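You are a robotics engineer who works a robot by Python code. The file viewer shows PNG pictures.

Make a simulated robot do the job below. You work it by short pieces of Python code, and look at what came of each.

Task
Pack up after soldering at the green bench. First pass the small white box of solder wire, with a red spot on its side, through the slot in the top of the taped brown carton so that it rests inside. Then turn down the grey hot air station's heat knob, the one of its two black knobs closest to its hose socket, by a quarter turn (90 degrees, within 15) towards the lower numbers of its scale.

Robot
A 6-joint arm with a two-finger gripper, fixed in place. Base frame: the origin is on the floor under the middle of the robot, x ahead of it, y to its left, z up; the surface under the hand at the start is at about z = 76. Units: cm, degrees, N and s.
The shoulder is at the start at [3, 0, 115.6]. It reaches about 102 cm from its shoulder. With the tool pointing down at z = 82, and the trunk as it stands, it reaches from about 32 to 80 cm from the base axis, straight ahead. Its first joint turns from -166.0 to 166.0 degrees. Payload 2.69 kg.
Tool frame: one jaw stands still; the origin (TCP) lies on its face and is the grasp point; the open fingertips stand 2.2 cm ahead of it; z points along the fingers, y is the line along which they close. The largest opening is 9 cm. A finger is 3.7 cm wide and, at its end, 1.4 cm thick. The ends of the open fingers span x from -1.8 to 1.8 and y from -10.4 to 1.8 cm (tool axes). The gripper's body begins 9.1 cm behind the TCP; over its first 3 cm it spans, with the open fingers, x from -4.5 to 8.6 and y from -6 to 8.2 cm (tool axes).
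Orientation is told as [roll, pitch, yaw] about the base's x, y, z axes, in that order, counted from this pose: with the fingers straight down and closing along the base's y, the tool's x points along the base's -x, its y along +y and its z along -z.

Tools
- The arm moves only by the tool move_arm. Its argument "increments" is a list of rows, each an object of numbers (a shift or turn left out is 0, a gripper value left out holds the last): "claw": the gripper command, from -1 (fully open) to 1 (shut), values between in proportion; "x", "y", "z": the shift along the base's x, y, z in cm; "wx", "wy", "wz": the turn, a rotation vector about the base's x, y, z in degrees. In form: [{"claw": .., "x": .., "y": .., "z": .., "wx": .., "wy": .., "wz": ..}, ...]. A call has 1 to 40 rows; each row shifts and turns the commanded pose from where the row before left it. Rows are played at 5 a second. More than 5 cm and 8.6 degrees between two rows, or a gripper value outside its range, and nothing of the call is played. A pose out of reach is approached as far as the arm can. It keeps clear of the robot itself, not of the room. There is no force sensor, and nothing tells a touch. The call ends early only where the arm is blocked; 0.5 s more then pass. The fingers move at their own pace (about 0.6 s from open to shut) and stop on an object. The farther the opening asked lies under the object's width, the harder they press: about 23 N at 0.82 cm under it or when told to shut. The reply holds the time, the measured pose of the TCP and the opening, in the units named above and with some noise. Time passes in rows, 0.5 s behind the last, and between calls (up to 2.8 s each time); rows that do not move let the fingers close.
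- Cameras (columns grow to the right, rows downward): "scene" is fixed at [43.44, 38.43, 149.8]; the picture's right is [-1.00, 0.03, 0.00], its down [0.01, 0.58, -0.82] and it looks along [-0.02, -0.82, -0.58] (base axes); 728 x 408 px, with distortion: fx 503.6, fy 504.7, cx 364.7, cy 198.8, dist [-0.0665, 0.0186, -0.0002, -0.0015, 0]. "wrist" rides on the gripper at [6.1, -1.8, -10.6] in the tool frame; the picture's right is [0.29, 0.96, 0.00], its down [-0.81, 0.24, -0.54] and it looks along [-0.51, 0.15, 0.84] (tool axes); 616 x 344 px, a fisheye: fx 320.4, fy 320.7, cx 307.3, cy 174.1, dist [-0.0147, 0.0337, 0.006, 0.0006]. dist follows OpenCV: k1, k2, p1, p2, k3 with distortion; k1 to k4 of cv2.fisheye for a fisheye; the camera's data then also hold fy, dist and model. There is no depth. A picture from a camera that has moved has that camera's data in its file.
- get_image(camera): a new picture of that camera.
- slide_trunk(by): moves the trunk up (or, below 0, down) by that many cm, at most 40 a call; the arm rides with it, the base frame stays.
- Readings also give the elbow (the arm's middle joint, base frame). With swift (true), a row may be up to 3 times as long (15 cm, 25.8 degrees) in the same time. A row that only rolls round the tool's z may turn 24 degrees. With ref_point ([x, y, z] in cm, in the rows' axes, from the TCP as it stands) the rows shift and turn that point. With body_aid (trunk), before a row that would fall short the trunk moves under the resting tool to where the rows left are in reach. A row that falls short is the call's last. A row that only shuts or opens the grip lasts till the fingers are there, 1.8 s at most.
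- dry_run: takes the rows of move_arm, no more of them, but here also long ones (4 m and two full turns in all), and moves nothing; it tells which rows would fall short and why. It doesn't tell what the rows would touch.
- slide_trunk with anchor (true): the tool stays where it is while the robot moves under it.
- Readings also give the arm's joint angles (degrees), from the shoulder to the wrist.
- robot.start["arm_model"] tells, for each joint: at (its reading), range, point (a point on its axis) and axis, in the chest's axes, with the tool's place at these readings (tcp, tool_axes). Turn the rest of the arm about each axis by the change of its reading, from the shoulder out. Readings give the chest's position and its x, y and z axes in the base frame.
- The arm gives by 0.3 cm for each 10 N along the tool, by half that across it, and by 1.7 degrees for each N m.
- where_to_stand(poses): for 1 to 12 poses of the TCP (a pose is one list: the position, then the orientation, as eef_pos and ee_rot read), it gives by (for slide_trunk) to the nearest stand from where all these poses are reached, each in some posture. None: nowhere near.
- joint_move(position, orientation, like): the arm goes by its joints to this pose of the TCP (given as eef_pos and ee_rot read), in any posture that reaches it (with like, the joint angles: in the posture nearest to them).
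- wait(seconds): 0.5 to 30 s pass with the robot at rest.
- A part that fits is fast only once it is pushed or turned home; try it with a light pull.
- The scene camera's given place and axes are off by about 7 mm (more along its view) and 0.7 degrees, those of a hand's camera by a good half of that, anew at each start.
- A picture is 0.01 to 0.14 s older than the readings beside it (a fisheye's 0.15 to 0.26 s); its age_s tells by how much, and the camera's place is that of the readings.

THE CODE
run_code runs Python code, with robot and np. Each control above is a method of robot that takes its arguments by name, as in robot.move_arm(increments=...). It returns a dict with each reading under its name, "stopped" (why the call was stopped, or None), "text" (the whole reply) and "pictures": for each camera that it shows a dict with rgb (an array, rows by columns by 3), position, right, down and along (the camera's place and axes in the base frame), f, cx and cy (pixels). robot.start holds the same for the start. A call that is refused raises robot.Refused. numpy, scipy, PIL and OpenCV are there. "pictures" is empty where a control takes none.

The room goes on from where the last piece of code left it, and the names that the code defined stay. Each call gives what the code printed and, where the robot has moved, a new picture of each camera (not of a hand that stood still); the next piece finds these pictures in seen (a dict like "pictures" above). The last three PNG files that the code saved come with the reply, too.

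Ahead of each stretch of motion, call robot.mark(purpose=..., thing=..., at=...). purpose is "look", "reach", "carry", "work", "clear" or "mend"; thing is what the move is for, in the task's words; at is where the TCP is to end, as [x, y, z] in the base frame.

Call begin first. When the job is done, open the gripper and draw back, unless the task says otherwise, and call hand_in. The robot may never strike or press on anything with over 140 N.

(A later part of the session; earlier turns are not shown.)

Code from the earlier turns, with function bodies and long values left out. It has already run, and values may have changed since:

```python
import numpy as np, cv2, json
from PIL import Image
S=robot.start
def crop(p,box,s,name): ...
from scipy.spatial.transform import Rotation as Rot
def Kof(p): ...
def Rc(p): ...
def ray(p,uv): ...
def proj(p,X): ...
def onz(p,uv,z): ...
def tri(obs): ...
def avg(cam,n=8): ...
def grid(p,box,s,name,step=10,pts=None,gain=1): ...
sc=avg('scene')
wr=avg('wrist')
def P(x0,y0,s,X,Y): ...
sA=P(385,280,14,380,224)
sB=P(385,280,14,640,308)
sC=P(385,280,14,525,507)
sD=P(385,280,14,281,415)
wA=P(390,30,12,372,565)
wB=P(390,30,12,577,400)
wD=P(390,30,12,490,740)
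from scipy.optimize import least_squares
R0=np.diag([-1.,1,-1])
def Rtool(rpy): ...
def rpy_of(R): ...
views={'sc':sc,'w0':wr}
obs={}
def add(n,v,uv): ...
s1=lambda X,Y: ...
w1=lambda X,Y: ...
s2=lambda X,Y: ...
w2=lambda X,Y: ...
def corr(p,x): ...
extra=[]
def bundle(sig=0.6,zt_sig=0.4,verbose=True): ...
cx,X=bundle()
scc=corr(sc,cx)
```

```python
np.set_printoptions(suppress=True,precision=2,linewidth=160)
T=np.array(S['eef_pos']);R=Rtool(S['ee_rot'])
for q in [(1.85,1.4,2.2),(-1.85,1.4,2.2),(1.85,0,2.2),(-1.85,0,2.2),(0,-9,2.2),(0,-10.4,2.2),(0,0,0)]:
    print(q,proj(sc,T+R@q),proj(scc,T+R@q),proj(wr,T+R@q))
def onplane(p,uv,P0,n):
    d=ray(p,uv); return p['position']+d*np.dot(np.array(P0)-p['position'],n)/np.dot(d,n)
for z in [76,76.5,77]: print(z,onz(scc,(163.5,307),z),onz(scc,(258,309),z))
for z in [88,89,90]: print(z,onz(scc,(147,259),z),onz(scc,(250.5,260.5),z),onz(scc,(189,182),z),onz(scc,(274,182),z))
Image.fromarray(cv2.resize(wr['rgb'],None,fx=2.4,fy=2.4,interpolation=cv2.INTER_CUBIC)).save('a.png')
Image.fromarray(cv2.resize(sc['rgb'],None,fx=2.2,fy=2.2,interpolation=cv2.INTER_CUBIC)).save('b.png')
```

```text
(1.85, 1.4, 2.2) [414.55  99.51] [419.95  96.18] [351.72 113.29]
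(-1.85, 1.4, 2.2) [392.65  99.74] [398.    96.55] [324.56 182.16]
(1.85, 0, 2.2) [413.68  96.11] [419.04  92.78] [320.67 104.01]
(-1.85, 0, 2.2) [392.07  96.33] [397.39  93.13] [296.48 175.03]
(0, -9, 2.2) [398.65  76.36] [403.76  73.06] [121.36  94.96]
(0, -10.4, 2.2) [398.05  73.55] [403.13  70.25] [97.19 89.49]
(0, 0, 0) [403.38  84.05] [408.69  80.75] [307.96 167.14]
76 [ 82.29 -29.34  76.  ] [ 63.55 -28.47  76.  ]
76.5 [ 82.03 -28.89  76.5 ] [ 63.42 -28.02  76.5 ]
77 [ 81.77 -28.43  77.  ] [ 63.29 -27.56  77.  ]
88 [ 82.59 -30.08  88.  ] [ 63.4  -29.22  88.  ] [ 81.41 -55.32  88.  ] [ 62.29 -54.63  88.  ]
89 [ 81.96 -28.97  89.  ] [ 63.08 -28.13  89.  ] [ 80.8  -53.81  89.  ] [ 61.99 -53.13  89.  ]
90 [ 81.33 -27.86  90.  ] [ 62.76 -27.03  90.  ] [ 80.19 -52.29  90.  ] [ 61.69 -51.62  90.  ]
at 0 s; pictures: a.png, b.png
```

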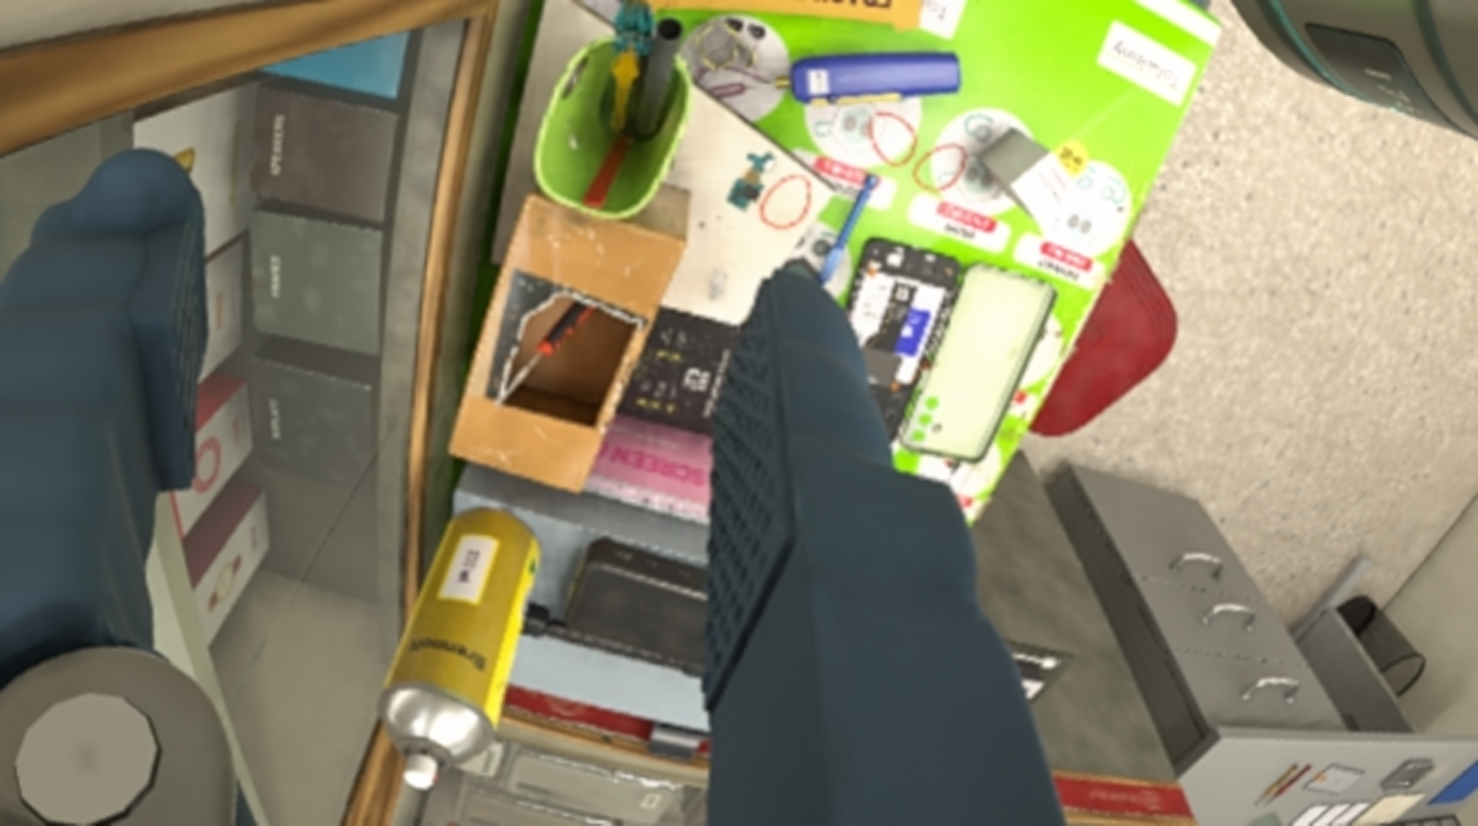

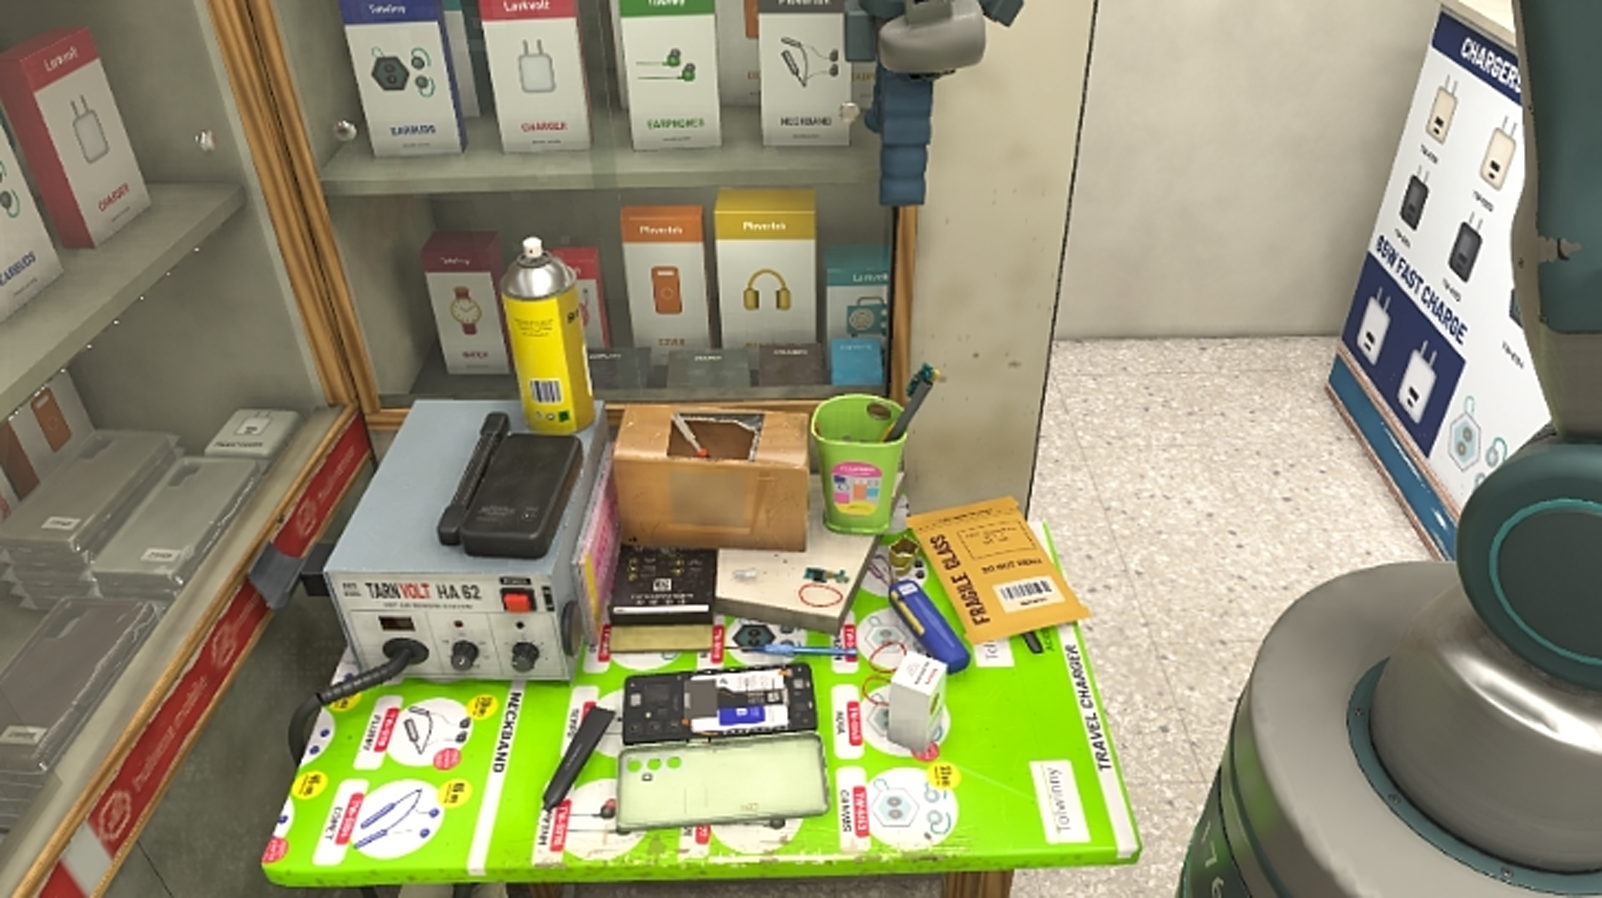

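```python
wrc=corr(wr,cx)
def tool_on_x(p,uv,xx,T,R):
    o=R.T@(p['position']-T); d=R.T@ray(p,uv); return o+d*(xx-o[0])/d[0]
W=lambda X,Y:(X/2.4-.3,Y/2.4-.3)
for n,q in [('hinge',(88,760)),('mv tip',(140,150)),('mv tip in',(190,180)),('pad near',(140,322)),('pad top',(195,215)),('mv pad2',(165,490)),('mv pad3',(195,488)),('fx tip',(795,262)),('fx pad tip',(765,282)),('fx pad end',(793,540)),('fx pad end far',(708,705)),('fx s1',(850,320)),('fx s2',(893,470)),('fx s3',(950,487)),('fx s4',(975,590)),('fx s5',(1055,820)),('fx in',(835,820))]:
    print(n,[tool_on_x(wr,W(*q),xx,T,R) for xx in (1.85,0,-1.85)])
grid(wr,(0,40,130,344),4,'a.png',step=20,gain=1.8)
grid(wr,(195,110,275,185),14,'b.png',gain=1.4)
grid(sc,(296,180,352,215),20,'c.png',gain=1.2)
```

```text
hinge [array([ 1.85, -4.5 , -8.98]), array([ 0.  , -5.64, -8.31]), array([-1.85, -6.77, -7.63])]
mv tip [array([  1.85, -11.  ,   0.03]), array([  0.  , -14.95,   4.62]), array([ -1.85, -18.91,   9.21])]
mv tip in [array([ 1.85, -9.28, -0.77]), array([  0.  , -12.48,   3.47]), array([ -1.85, -15.69,   7.7 ])]
pad near [array([ 1.85, -7.12, -4.64]), array([ 0.  , -9.39, -2.08]), array([ -1.85, -11.67,   0.48])]
pad top [array([ 1.85, -8.33, -1.91]), array([  0.  , -11.13,   1.84]), array([ -1.85, -13.93,   5.59])]
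mv pad2 [array([ 1.85, -5.29, -6.73]), array([ 0.  , -6.77, -5.07]), array([-1.85, -8.24, -3.42])]
mv pad3 [array([ 1.85, -5.07, -6.6 ]), array([ 0.  , -6.45, -4.89]), array([-1.85, -7.83, -3.19])]
fx tip [array([1.85, 0.44, 1.96]), array([0.  , 1.45, 7.39]), array([-1.85,  2.46, 12.82])]
fx pad tip [array([ 1.85, -0.15,  0.62]), array([0.  , 0.6 , 5.46]), array([-1.85,  1.35, 10.31])]
fx pad end [array([ 1.85, -0.07, -5.35]), array([ 0.  ,  0.71, -3.09]), array([-1.85,  1.5 , -0.84])]
fx pad end far [array([ 1.85, -0.81, -7.33]), array([ 0.  , -0.34, -5.94]), array([-1.85,  0.12, -4.55])]
fx s1 [array([1.85, 1.2 , 0.08]), array([0.  , 2.54, 4.68]), array([-1.85,  3.88,  9.29])]
fx s2 [array([ 1.85,  1.2 , -3.79]), array([ 0.  ,  2.54, -0.86]), array([-1.85,  3.87,  2.07])]
fx s3 [array([ 1.85,  1.91, -3.85]), array([ 0.  ,  3.56, -0.94]), array([-1.85,  5.2 ,  1.96])]
fx s4 [array([ 1.85,  1.78, -5.52]), array([ 0.  ,  3.37, -3.34]), array([-1.85,  4.96, -1.17])]
fx s5 [array([ 1.85,  1.9 , -8.02]), array([ 0.  ,  3.54, -6.93]), array([-1.85,  5.18, -5.84])]
fx in [array([ 1.85,  0.07, -8.13]), array([ 0.  ,  0.92, -7.08]), array([-1.85,  1.77, -6.04])]
at 0 s; pictures: a.png, b.png, c.png
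```

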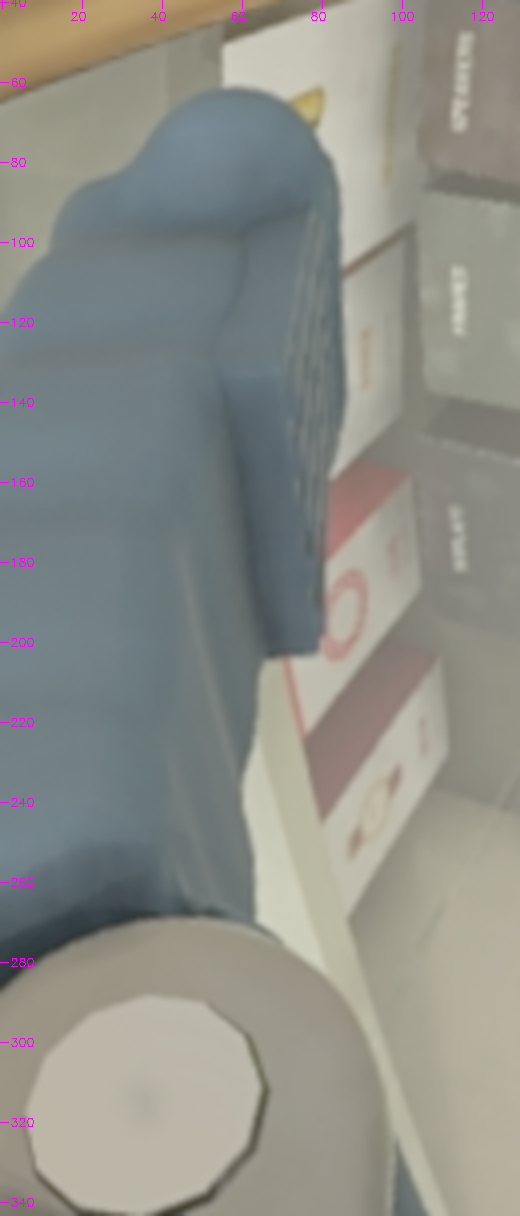

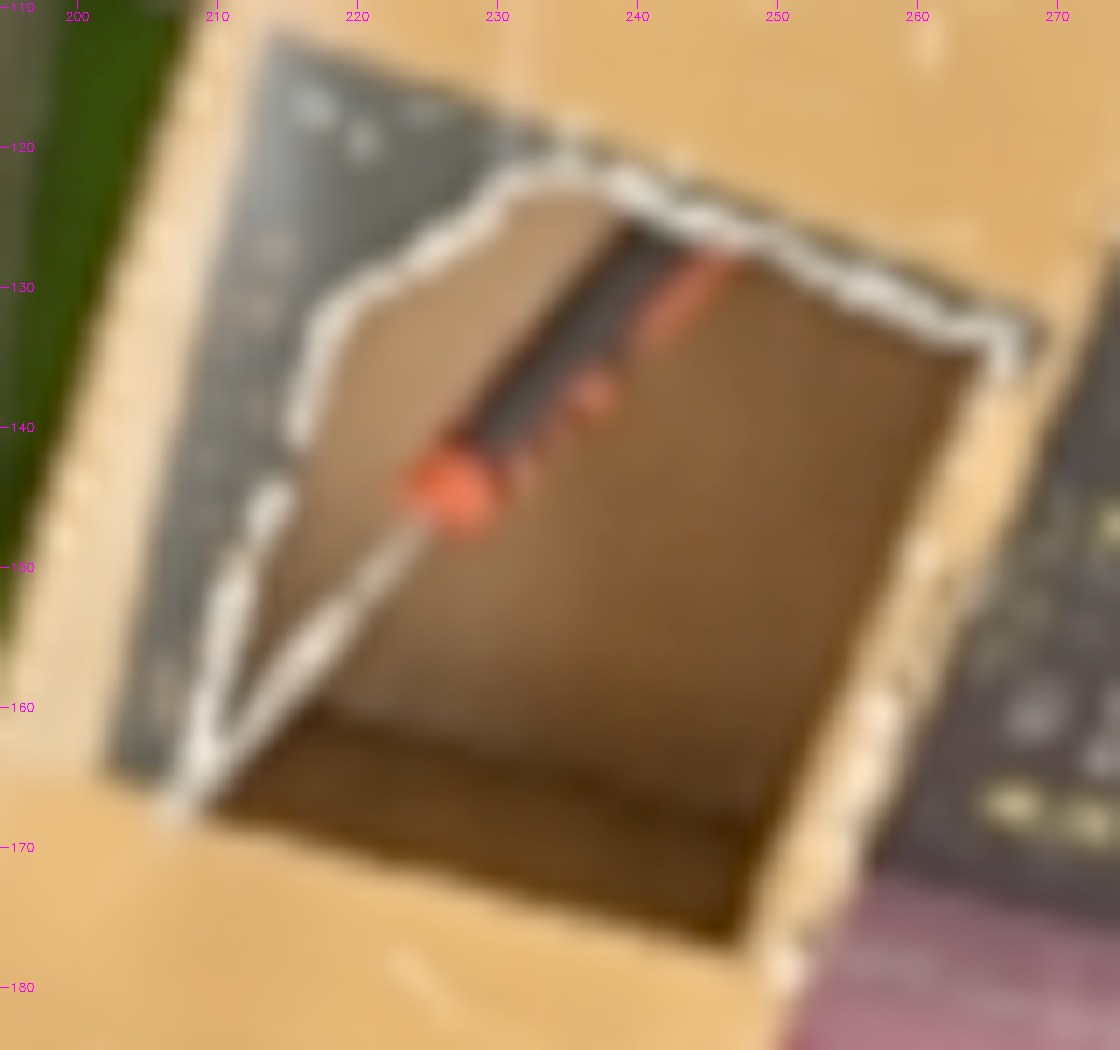

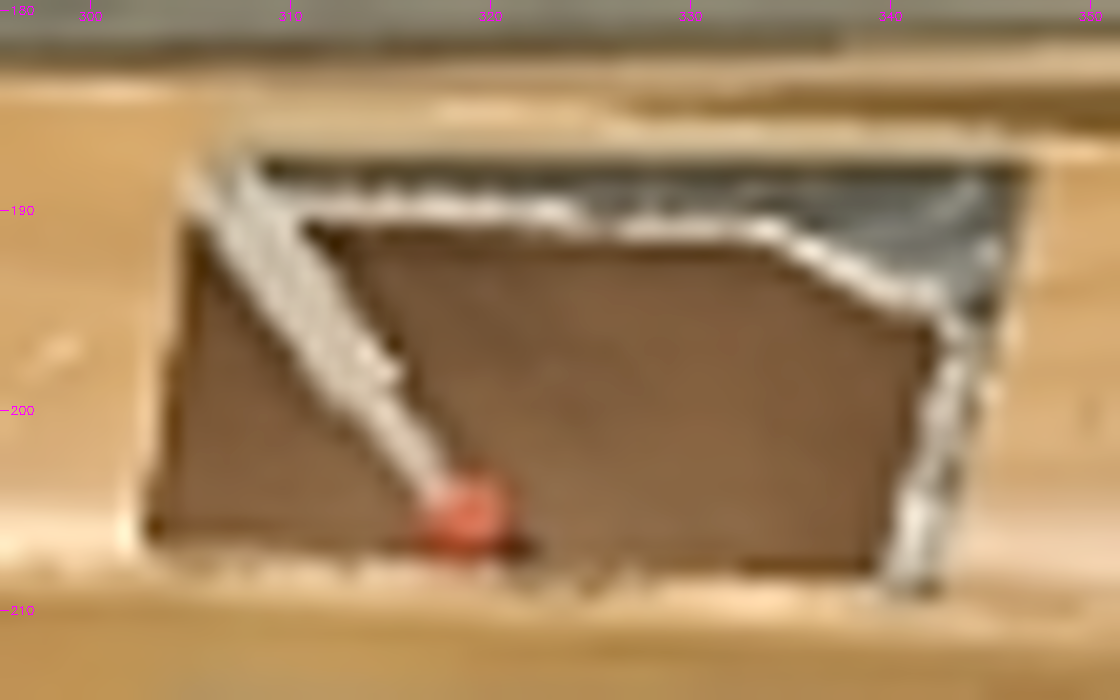

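```python
state={'T':np.array(S['eef_pos'],float),'R':Rtool(S['ee_rot']),'claw':-1.0}
def gap2claw(g): return float(np.clip(1-g/4.5,-1,1))
def rows_from(poses,claws=None):
    rows=[];T=state['T'];R=state['R']
    for i,(T1,R1) in enumerate(poses):
        d=T1-T;w=Rot.from_matrix(R1@R.T).as_rotvec(degrees=True)
        r=dict(x=float(d[0]),y=float(d[1]),z=float(d[2]),wx=float(w[0]),wy=float(w[1]),wz=float(w[2]))
        if claws is not None and claws[i] is not None: r['claw']=float(claws[i])
        rows.append(r);T,R=T1,R1
    return rows
def ease(n):
    t=np.arange(1,n+1)/n; return 0.5-0.5*np.cos(np.pi*t)
def slerp(Ra,Rb,s): return Rot.from_rotvec(s*Rot.from_matrix(Rb@Ra.T).as_rotvec()).as_matrix()@Ra
def bez(pts,s):
    pts=[np.array(p,float) for p in pts]
    while len(pts)>1: pts=[(1-s)*a+s*b for a,b in zip(pts[:-1],pts[1:])]
    return pts[0]
def path(T1,R1,n,via=()):
    return [(bez([state['T'],*via,T1],s),slerp(state['R'],R1,s)) for s in ease(n)]
def chk(rows): return max(np.linalg.norm([r['x'],r['y'],r['z']]) for r in rows),max(np.linalg.norm([r['wx'],r['wy'],r['wz']]) for r in rows)
last={}
def run(poses,claws=None,**kw):
    rows=rows_from(poses,claws); r=robot.move_arm(increments=rows,**kw)
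    state['T'],state['R']=poses[-1]
    if claws is not None:
        for c in claws:
            if c is not None: state['claw']=c
    last.clear(); last.update(r)
    print(r['text']); print('stopped',r['stopped'],'cmd',state['T'],rpy_of(state['R']))
    return r
Rg=Rtool([0,0,-29.3]); Tpre=np.array([34.97,-19.75,91.5])
ps=path(Tpre,Rg,15,via=[(35,-22,106)])
cl=list(np.linspace(-1,gap2claw(5.6),15))
rows=rows_from(ps,cl); print(chk(rows))
d=robot.dry_run(increments=rows); print(d['text'])
# cup and its tools, cabinet post
print('tool top',tri([(scc,(421.5,168)),(wrc,(263,5))]))
for z in (88,90,92): print(z,onz(scc,(369,193),z),onz(wrc,(252,89),z))
```

```text
(np.float64(3.5811558657487783), np.float64(3.052300431057752))
every row is in reach
tool top (array([ 30.86, -46.87,  95.83]), [array([0.2, 0. ]), array([-0.2,  0.4])])
88 [ 41.39 -49.69  88.  ] [ 42.09 -46.44  88.  ]
90 [ 41.47 -46.84  90.  ] [ 41.4  -46.28  90.  ]
92 [ 41.54 -43.99  92.  ] [ 40.72 -46.12  92.  ]
at 0 s; pictures: scene, wrist
```

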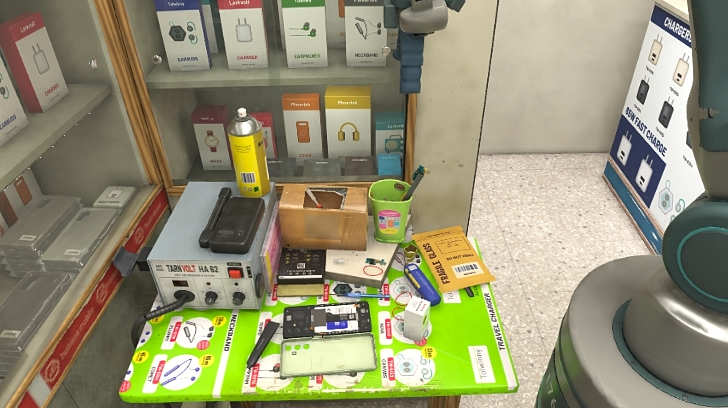

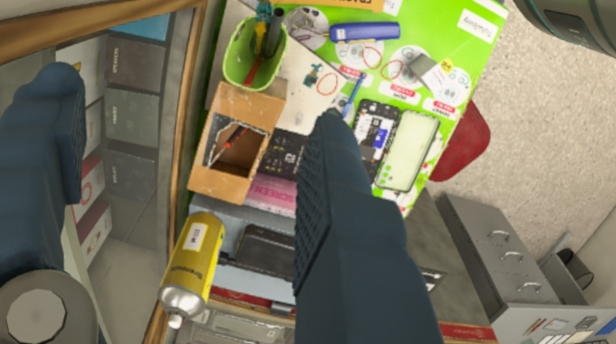

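```python
robot.mark(purpose='reach',thing='small white box of solder wire',at=[34.8,-20.1,83.3])
r=run(ps,cl)
w1v=avg('wrist',6); s1v=avg('scene',6)
pose1=(np.array(r['eef_pos']),Rtool(r['ee_rot']))
Image.fromarray(cv2.resize(w1v['rgb'],None,fx=2.4,fy=2.4,interpolation=cv2.INTER_CUBIC)).save('a.png')
grid(s1v,(340,110,520,360),5,'b.png',step=20,gain=1.3)
```

```text
time_s: 4.2
eef_pos: [34.72, -19.64, 91.54]
ee_rot: [-0.1, -0.3, -29.0]
finger_gap: 5.6
joint angles: [31.7, 26.9, 0.0, 135.5, -0.3, 17.1, -2.4]
elbow: [21.77, -11.83, 150.26]
joints allow a turn about the tool's z of: [170.0, -170.0]
trunk travel left (down, up): [-22.5, 31.5]
chest position: [0.24, -0.21, 115.5]
chest axes: [[1.0, 0.0, -0.0021], [0.0, 1.0, 0.0011], [0.0021, -0.0011, 1.0]]
stopped None cmd [ 34.97 -19.75  91.5 ] [  0.    0.  -29.3]
at 4 s; pictures: scene, wrist, a.png, b.png
```

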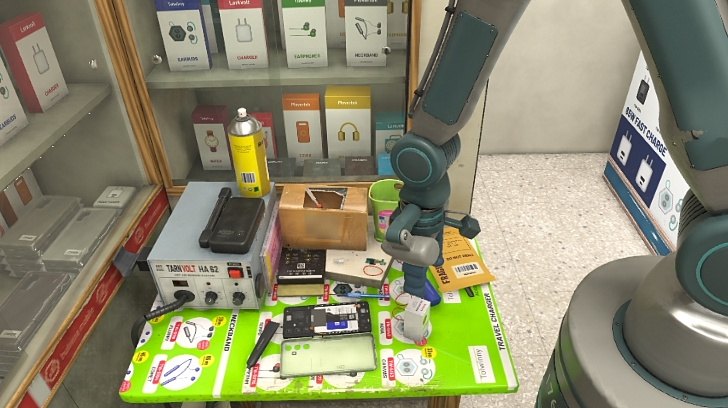

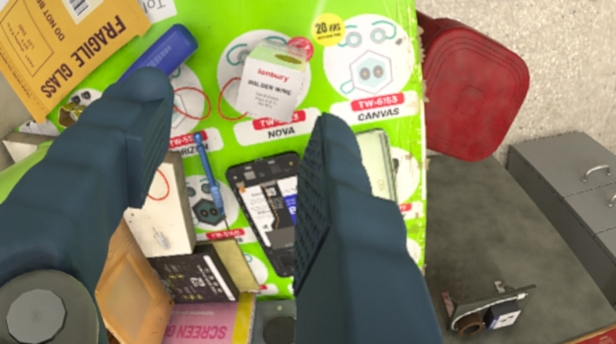

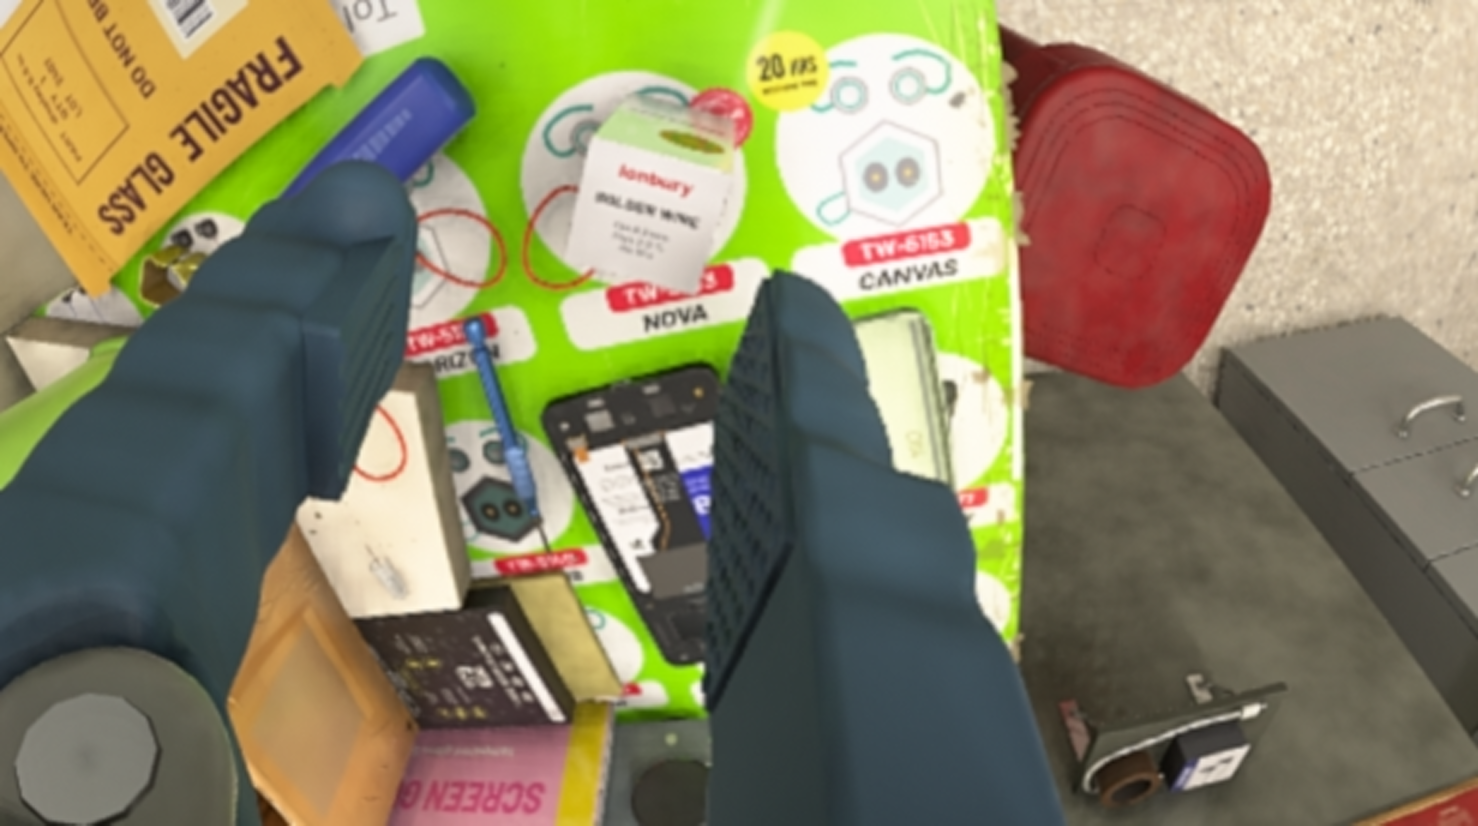

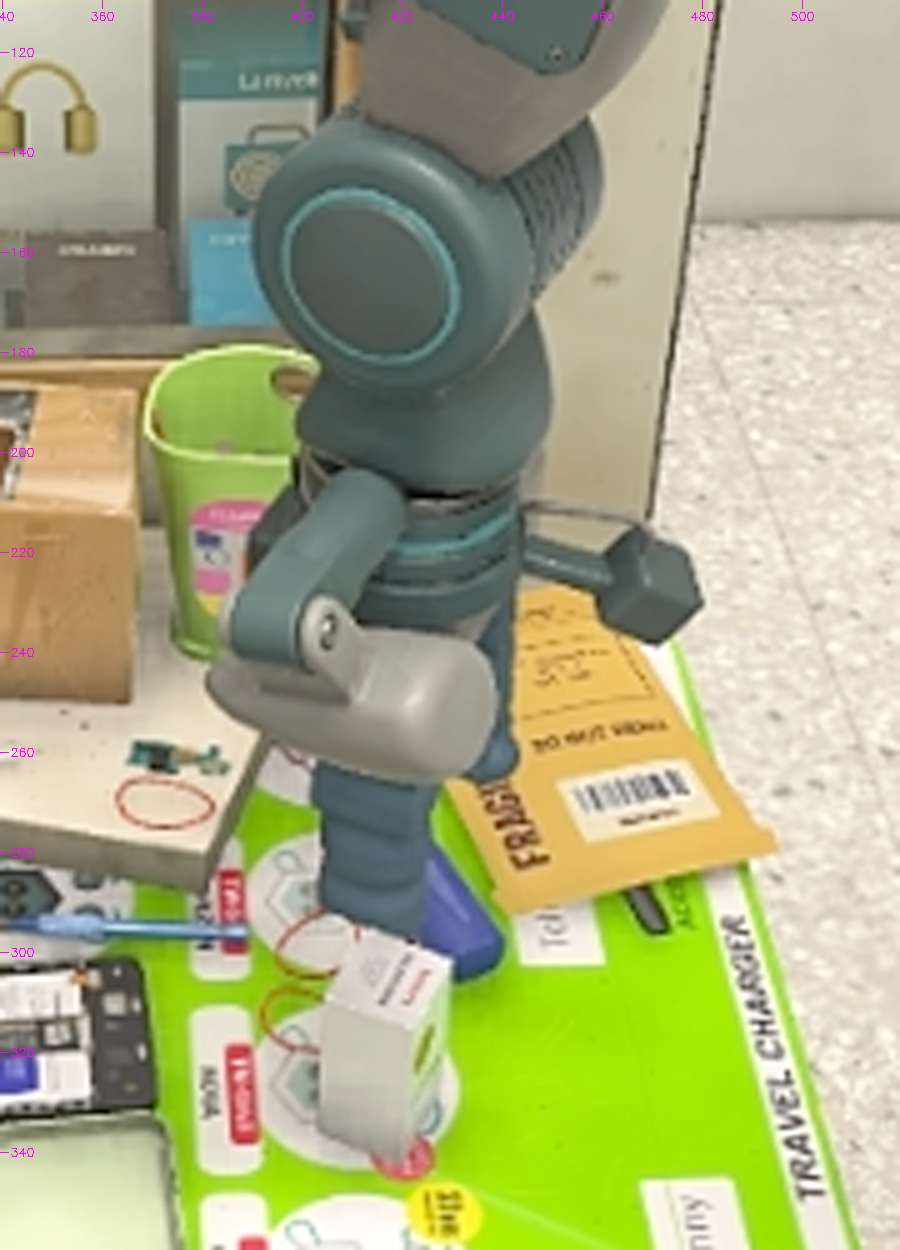

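```python
grid(w1v,(215,20,335,140),9,'a.png')
grid(w1v,(300,0,430,110),9,'b.png')
grid(w1v,(90,50,200,220),6,'c.png',gain=1.8)
for i in range(3):
    p=robot.get_image(camera='wrist'); print(p['text'][:200], p['pictures']['wrist']['position'])
print(w1v['position'],pose1[0]+pose1[1]@np.array([6.1,-1.8,-10.6]))
```

```text
taken [ 28.53 -18.21 102.14]
taken [ 28.53 -18.21 102.14]
taken [ 28.53 -18.21 102.14]
[ 28.53 -18.21 102.14] [ 28.47 -18.21 102.11]
at 4 s; pictures: a.png, b.png, c.png
```

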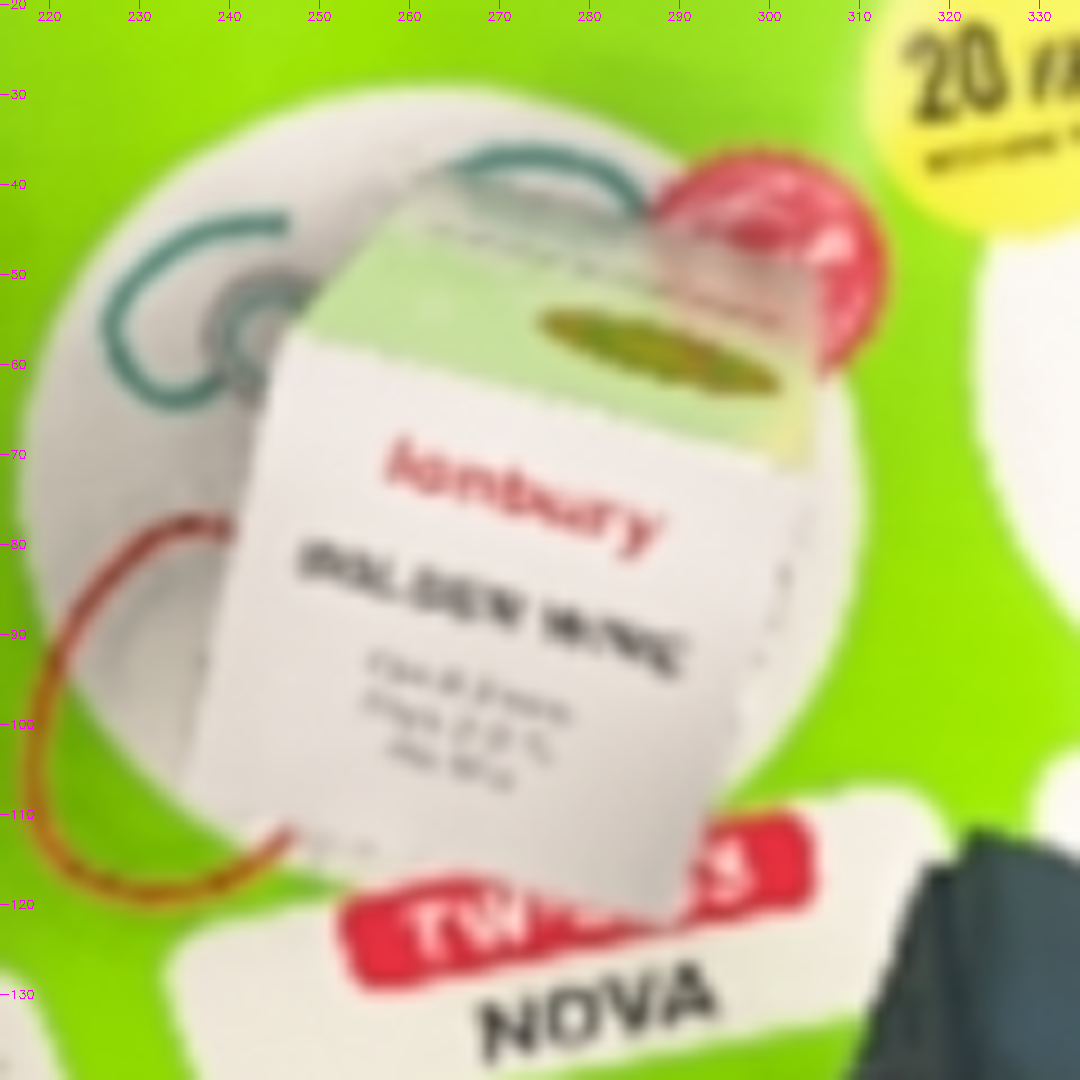

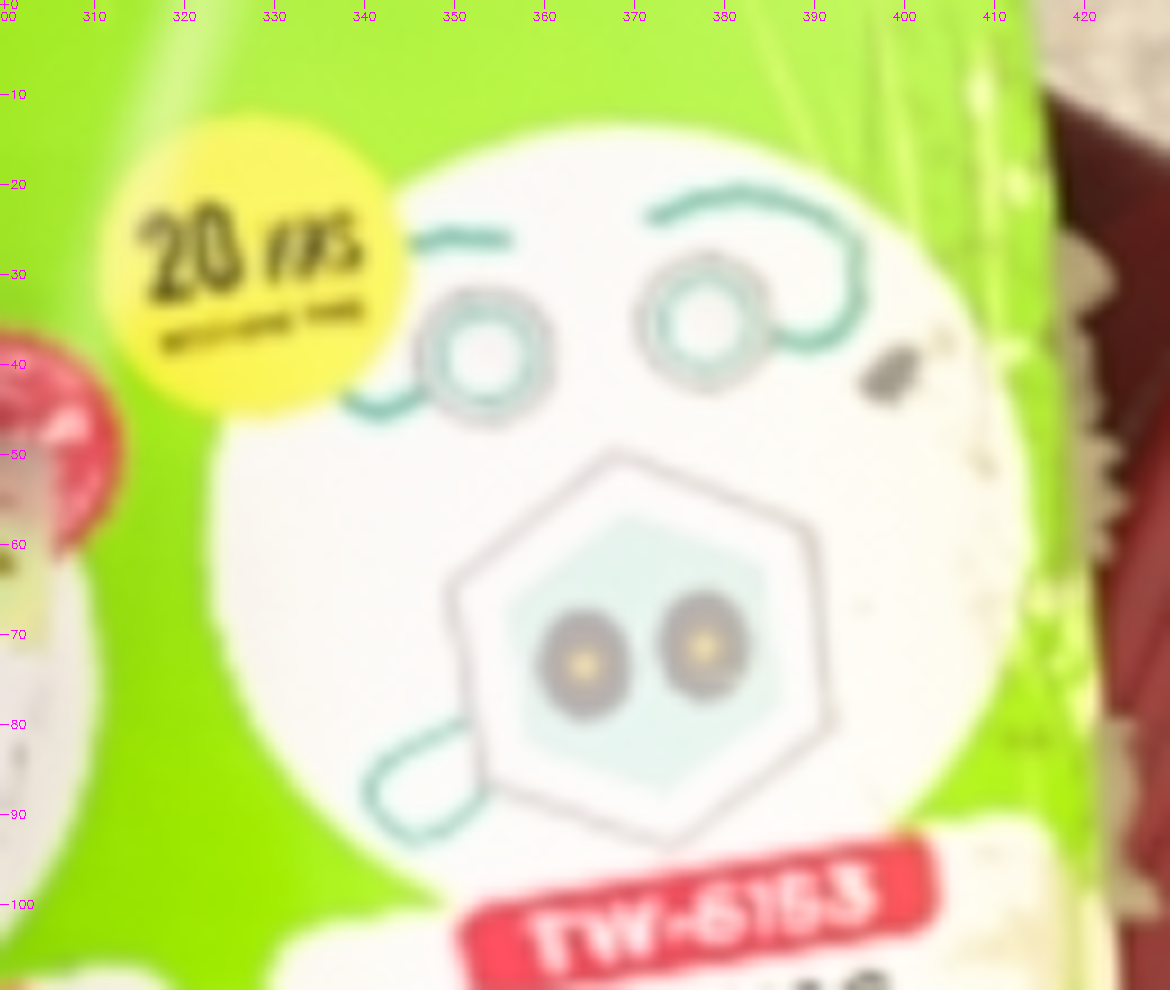

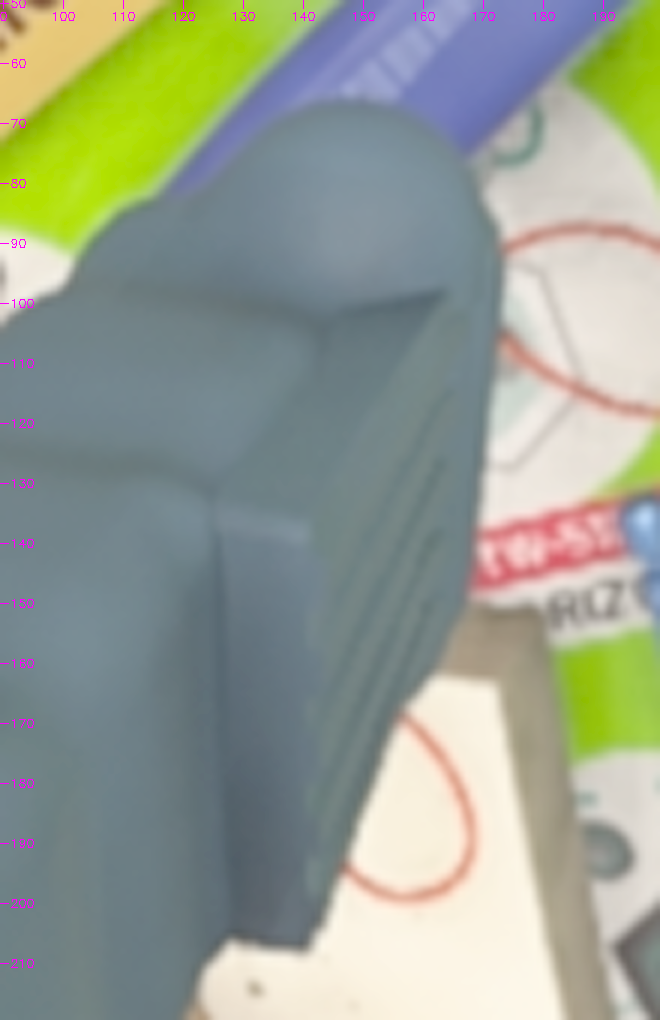

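```python
views['w1']=w1v
a=lambda X,Y:P(215,20,9,X,Y); b=lambda X,Y:P(300,0,9,X,Y)
add('bB','w1',a(287,332)); add('bC','w1',a(812,476)); add('bC','sc',sC); add('bD','w1',a(680,925)); add('bA','w1',a(175,812))
del obs['bD']['w0']
add('t_bB','w1',a(438,168)); add('t_bB','w0',P(390,30,12,378,275)); add('t_bC','w1',a(820,262)); add('t_bC','sc',P(385,280,14,490,878))
add('t_o1','w1',b(585,664)); add('t_o2','w1',b(705,646)); add('t_dot','w1',b(889,377)); add('t_y','w1',b(254,267))
add('spot','w1',P(90,50,6,255,989))
cx,X=bundle()
w1c=corr(w1v,cx); scc=corr(sc,cx); wrc=corr(wr,cx)
zt=np.mean([X[n][2] for n in ('bA','bB','bC','bD')])
cs=[onz(w1c,obs[n]['w1'],zt) for n in ('bA','bB','bC','bD')]; print(zt,np.array(cs))
for i in range(4):
    d=cs[(i+1)%4]-cs[i]; print(np.linalg.norm(d),np.degrees(np.arctan2(d[1],d[0])))
# hinge geometry
def tray(p,pose,uv):
    T,R=pose; return R.T@(p['position']-T),R.T@ray(p,uv)
pose0=(np.array(S['eef_pos']),Rtool(S['ee_rot']))
pp=[((77,92.5),(164,98)),((71,132),(141,137)),((80,202),(141,208)),((66,203),(128,206)),((55,130),(125,132))]
def atx(o,d,x): return o+d*(x-o[0])/d[0]
def f(x):
    h=atx(*tray(wr,pose0,(36,315)),x[0]); r=[]
    Rm=Rot.from_rotvec([np.radians(x[1]),0,0]).as_matrix()
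    for i,(u0,u1) in enumerate(pp):
        A=atx(*tray(wr,pose0,u0),x[2+i]); B=h+Rm@(A-h)
        r+=list(proj(w1v,pose1[0]+pose1[1]@B)-u1)
    r+=[(x[2]-1.7)*10,(x[3]-1.7)*10,(x[4]+1.7)*1]
    return r
o=least_squares(f,[1.85,-18,1.8,1.8,-1,-1,1.8]); print(o.x,o.cost,atx(*tray(wr,pose0,(36,315)),o.x[0]))
for i,(u0,u1) in enumerate(pp): print(atx(*tray(wr,pose0,u0),o.x[2+i]),atx(*tray(w1v,pose1,u1),o.x[2+i]))
for uv in [(147,66),(168,80),(172,92),(125,80)]: print(uv,atx(*tray(w1v,pose1,uv),1.85))
```

```text
cam [-0.44 -0.02  0.04  0.41  0.43 -0.22  0.05 -0.05  0.15  0.13 -0.42  0.04 76.22] cost 12.617113261164771
t_l1 [ 24.79 -18.29  76.23] {'sc': [-0.3, 0.1], 'w0': [0.1, -0.3]}
t_l2 [ 21.51 -18.26  76.22] {'sc': [-0.1, 0.1], 'w0': [-0.0, -0.1]}
t_l3 [ 21.47 -10.69  76.21] {'sc': [0.1, -0.2], 'w0': [0.1, 0.2]}
t_l4 [ 24.81 -10.68  76.22] {'sc': [0.0, -0.0], 'w0': [0.0, 0.0]}
t_o1 [ 36.16 -14.83  76.22] {'sc': [0.0, -0.0], 'w0': [0.1, 0.1], 'w1': [-0.0, 0.0]}
t_o2 [ 36.17 -13.7   76.22] {'sc': [0.1, 0.1], 'w0': [0.2, 0.1], 'w1': [-0.1, 0.0]}
t_dot [ 33.88 -11.62  76.22] {'sc': [-0.2, -0.1], 'w0': [0.1, 0.0], 'w1': [0.0, -0.1]}
t_y [ 31.95 -17.13  76.22] {'sc': [0.1, -0.1], 'w0': [-0.1, 0.6], 'w1': [-0.1, -0.2]}
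t_l5 [ 27.56 -28.61  76.23] {'sc': [0.2, 0.4], 'w0': [-0.3, 0.1]}
h1 [ 56.89 -18.88  76.24] {'sc': [0.1, 0.0], 'w0': [-0.0, 0.1]}
h2 [ 55.28 -19.02  76.21] {'sc': [-0.1, -0.0], 'w0': [0.0, -0.1]}
h3 [ 53.7  -19.12  76.2 ] {'sc': [-0.2, -0.1], 'w0': [0.1, -0.2]}
spot [ 44.38 -40.55  78.61] {'sc': [0.1, -0.2], 'w0': [-0.0, -0.1], 'w1': [0.2, 0.0]}
c_bl [ 59.87 -52.82  88.51] {'sc': [0.1, 0.1], 'w0': [-0.1, 0.1]}
c_br [ 41.89 -50.3   88.78] {'sc': [0.0, 0.0], 'w0': [-0.0, 0.0]}
c_fr [ 42.26 -41.62  88.81] {'sc': [0.2, 0.1], 'w0': [-0.1, 0.1]}
c_fl [ 60.12 -43.85  88.91] {'sc': [-0.3, -0.3], 'w0': [0.2, -0.3]}
s_fl [ 55.05 -43.83  88.76] {'sc': [0.4, 0.3], 'w0': [-0.2, 0.3]}
s_br [ 46.17 -50.27  88.99] {'sc': [-0.6, -0.3], 'w0': [0.2, -0.3]}
s_fr [ 47.19 -42.47  89.13] {'sc': [-0.7, -0.3], 'w0': [0.2, -0.4]}
red [ 52.16 -48.01  86.05] {'sc': [0.4, 0.3], 'w0': [-0.2, 0.3]}
s_k [ 48.96 -49.23  88.85] {'sc': [0.1, 0.1], 'w0': [-0.0, 0.1]}
s_k2 [ 46.86 -47.45  88.86] {'sc': [-0.5, -0.3], 'w0': [0.2, -0.3]}
tip [ 54.87 -49.86  89.17] {'sc': [0.5, 0.4], 'w0': [-0.2, 0.3]}
bA [ 34.58 -24.03  83.55] {'sc': [0.2, -0.6], 'w0': [-0.5, 0.3], 'w1': [0.2, -0.2]}
bB [ 31.53 -22.34  83.54] {'sc': [-0.2, 0.1], 'w0': [0.3, -0.6], 'w1': [0.0, 0.2]}
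bD [ 36.22 -20.82  83.54] {'sc': [-0.4, -0.3], 'w1': [0.1, -0.2]}
bC [ 33.29 -19.25  83.45] {'w1': [-0.0, 0.0], 'sc': [0.0, 0.0]}
t_bB [ 31.57 -22.29  76.21] {'w1': [-0.2, 0.1], 'w0': [0.4, 0.1]}
t_bC [ 33.2  -19.19  76.23] {'w1': [-0.2, 0.3], 'sc': [0.6, 0.7]}
83.51892422039681 [[ 34.6  -24.05  83.52]
 [ 31.53 -22.34  83.52]
 [ 33.28 -19.24  83.52]
 [ 36.24 -20.82  83.52]]
3.5178562443008383 150.82556338678444
3.5564396602012893 60.54252805817047
3.357728977480637 -28.132569463255717
3.620279726951685 -116.90887534577541
[  1.07 -24.34   1.73   1.65  -0.81  -0.86   1.78] 3.6586545618969537 [ 1.07 -5.   -8.68]
[ 1.73 -8.46 -1.97] [ 1.73 -5.44 -1.04]
[ 1.65 -7.09 -4.12] [ 1.65 -5.04 -3.63]
[-0.81 -7.11 -4.11] [-0.81 -5.03 -3.68]
[-0.86 -7.55 -4.31] [-0.86 -5.47 -3.71]
[ 1.78 -7.42 -4.41] [ 1.78 -5.45 -3.79]
(147, 66) [ 1.85 -7.34  1.46]
(168, 80) [ 1.85 -5.91  0.38]
(172, 92) [ 1.85 -5.31 -0.66]
(125, 80) [ 1.85 -7.29 -0.51]
at 4 s; pictures: none, as the robot has not moved
```

```python
state['T']=pose1[0].copy(); state['R']=pose1[1].copy()
Rg=Rtool([0,0,-28.7]); Tg=np.array([34.63,-19.85,82.8]); ty=Rg[:,1]
ps=path(Tg,Rg,8,via=[Tg+0.45*ty+[0,0,2],Tg+0.45*ty])
robot.mark(purpose='reach',thing='small white box of solder wire',at=Tg.tolist())
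ps+= [ps[-1]]
cl=[gap2claw(5.6)]*8+[gap2claw(2.8)]
r=run(ps,cl)
w2v=avg('wrist',6); s2v=avg('scene',6); pose2=(np.array(r['eef_pos']),Rtool(r['ee_rot']))
grid(w2v,(120,20,420,344),4,'a.png',step=20,gain=1.3)
grid(s2v,(370,240,470,360),9,'b.png',step=10,gain=1.3)
```

```text
time_s: 6.5
eef_pos: [34.8, -19.78, 83.02]
ee_rot: [0.0, 0.2, -29.1]
finger_gap: 3.5
joint angles: [31.9, 40.8, 0.0, 133.4, -0.4, 5.8, -2.5]
elbow: [28.03, -15.77, 143.7]
joints allow a turn about the tool's z of: [180.0, -170.0]
trunk travel left (down, up): [-22.5, 31.5]
chest position: [0.27, -0.23, 115.5]
chest axes: [[1.0, 0.0, -0.0025], [0.0, 1.0, 0.0013], [0.0025, -0.0013, 1.0]]
stopped None cmd [ 34.63 -19.85  82.8 ] [  0.    0.  -28.7]
at 7 s; pictures: scene, wrist, a.png, b.png
```

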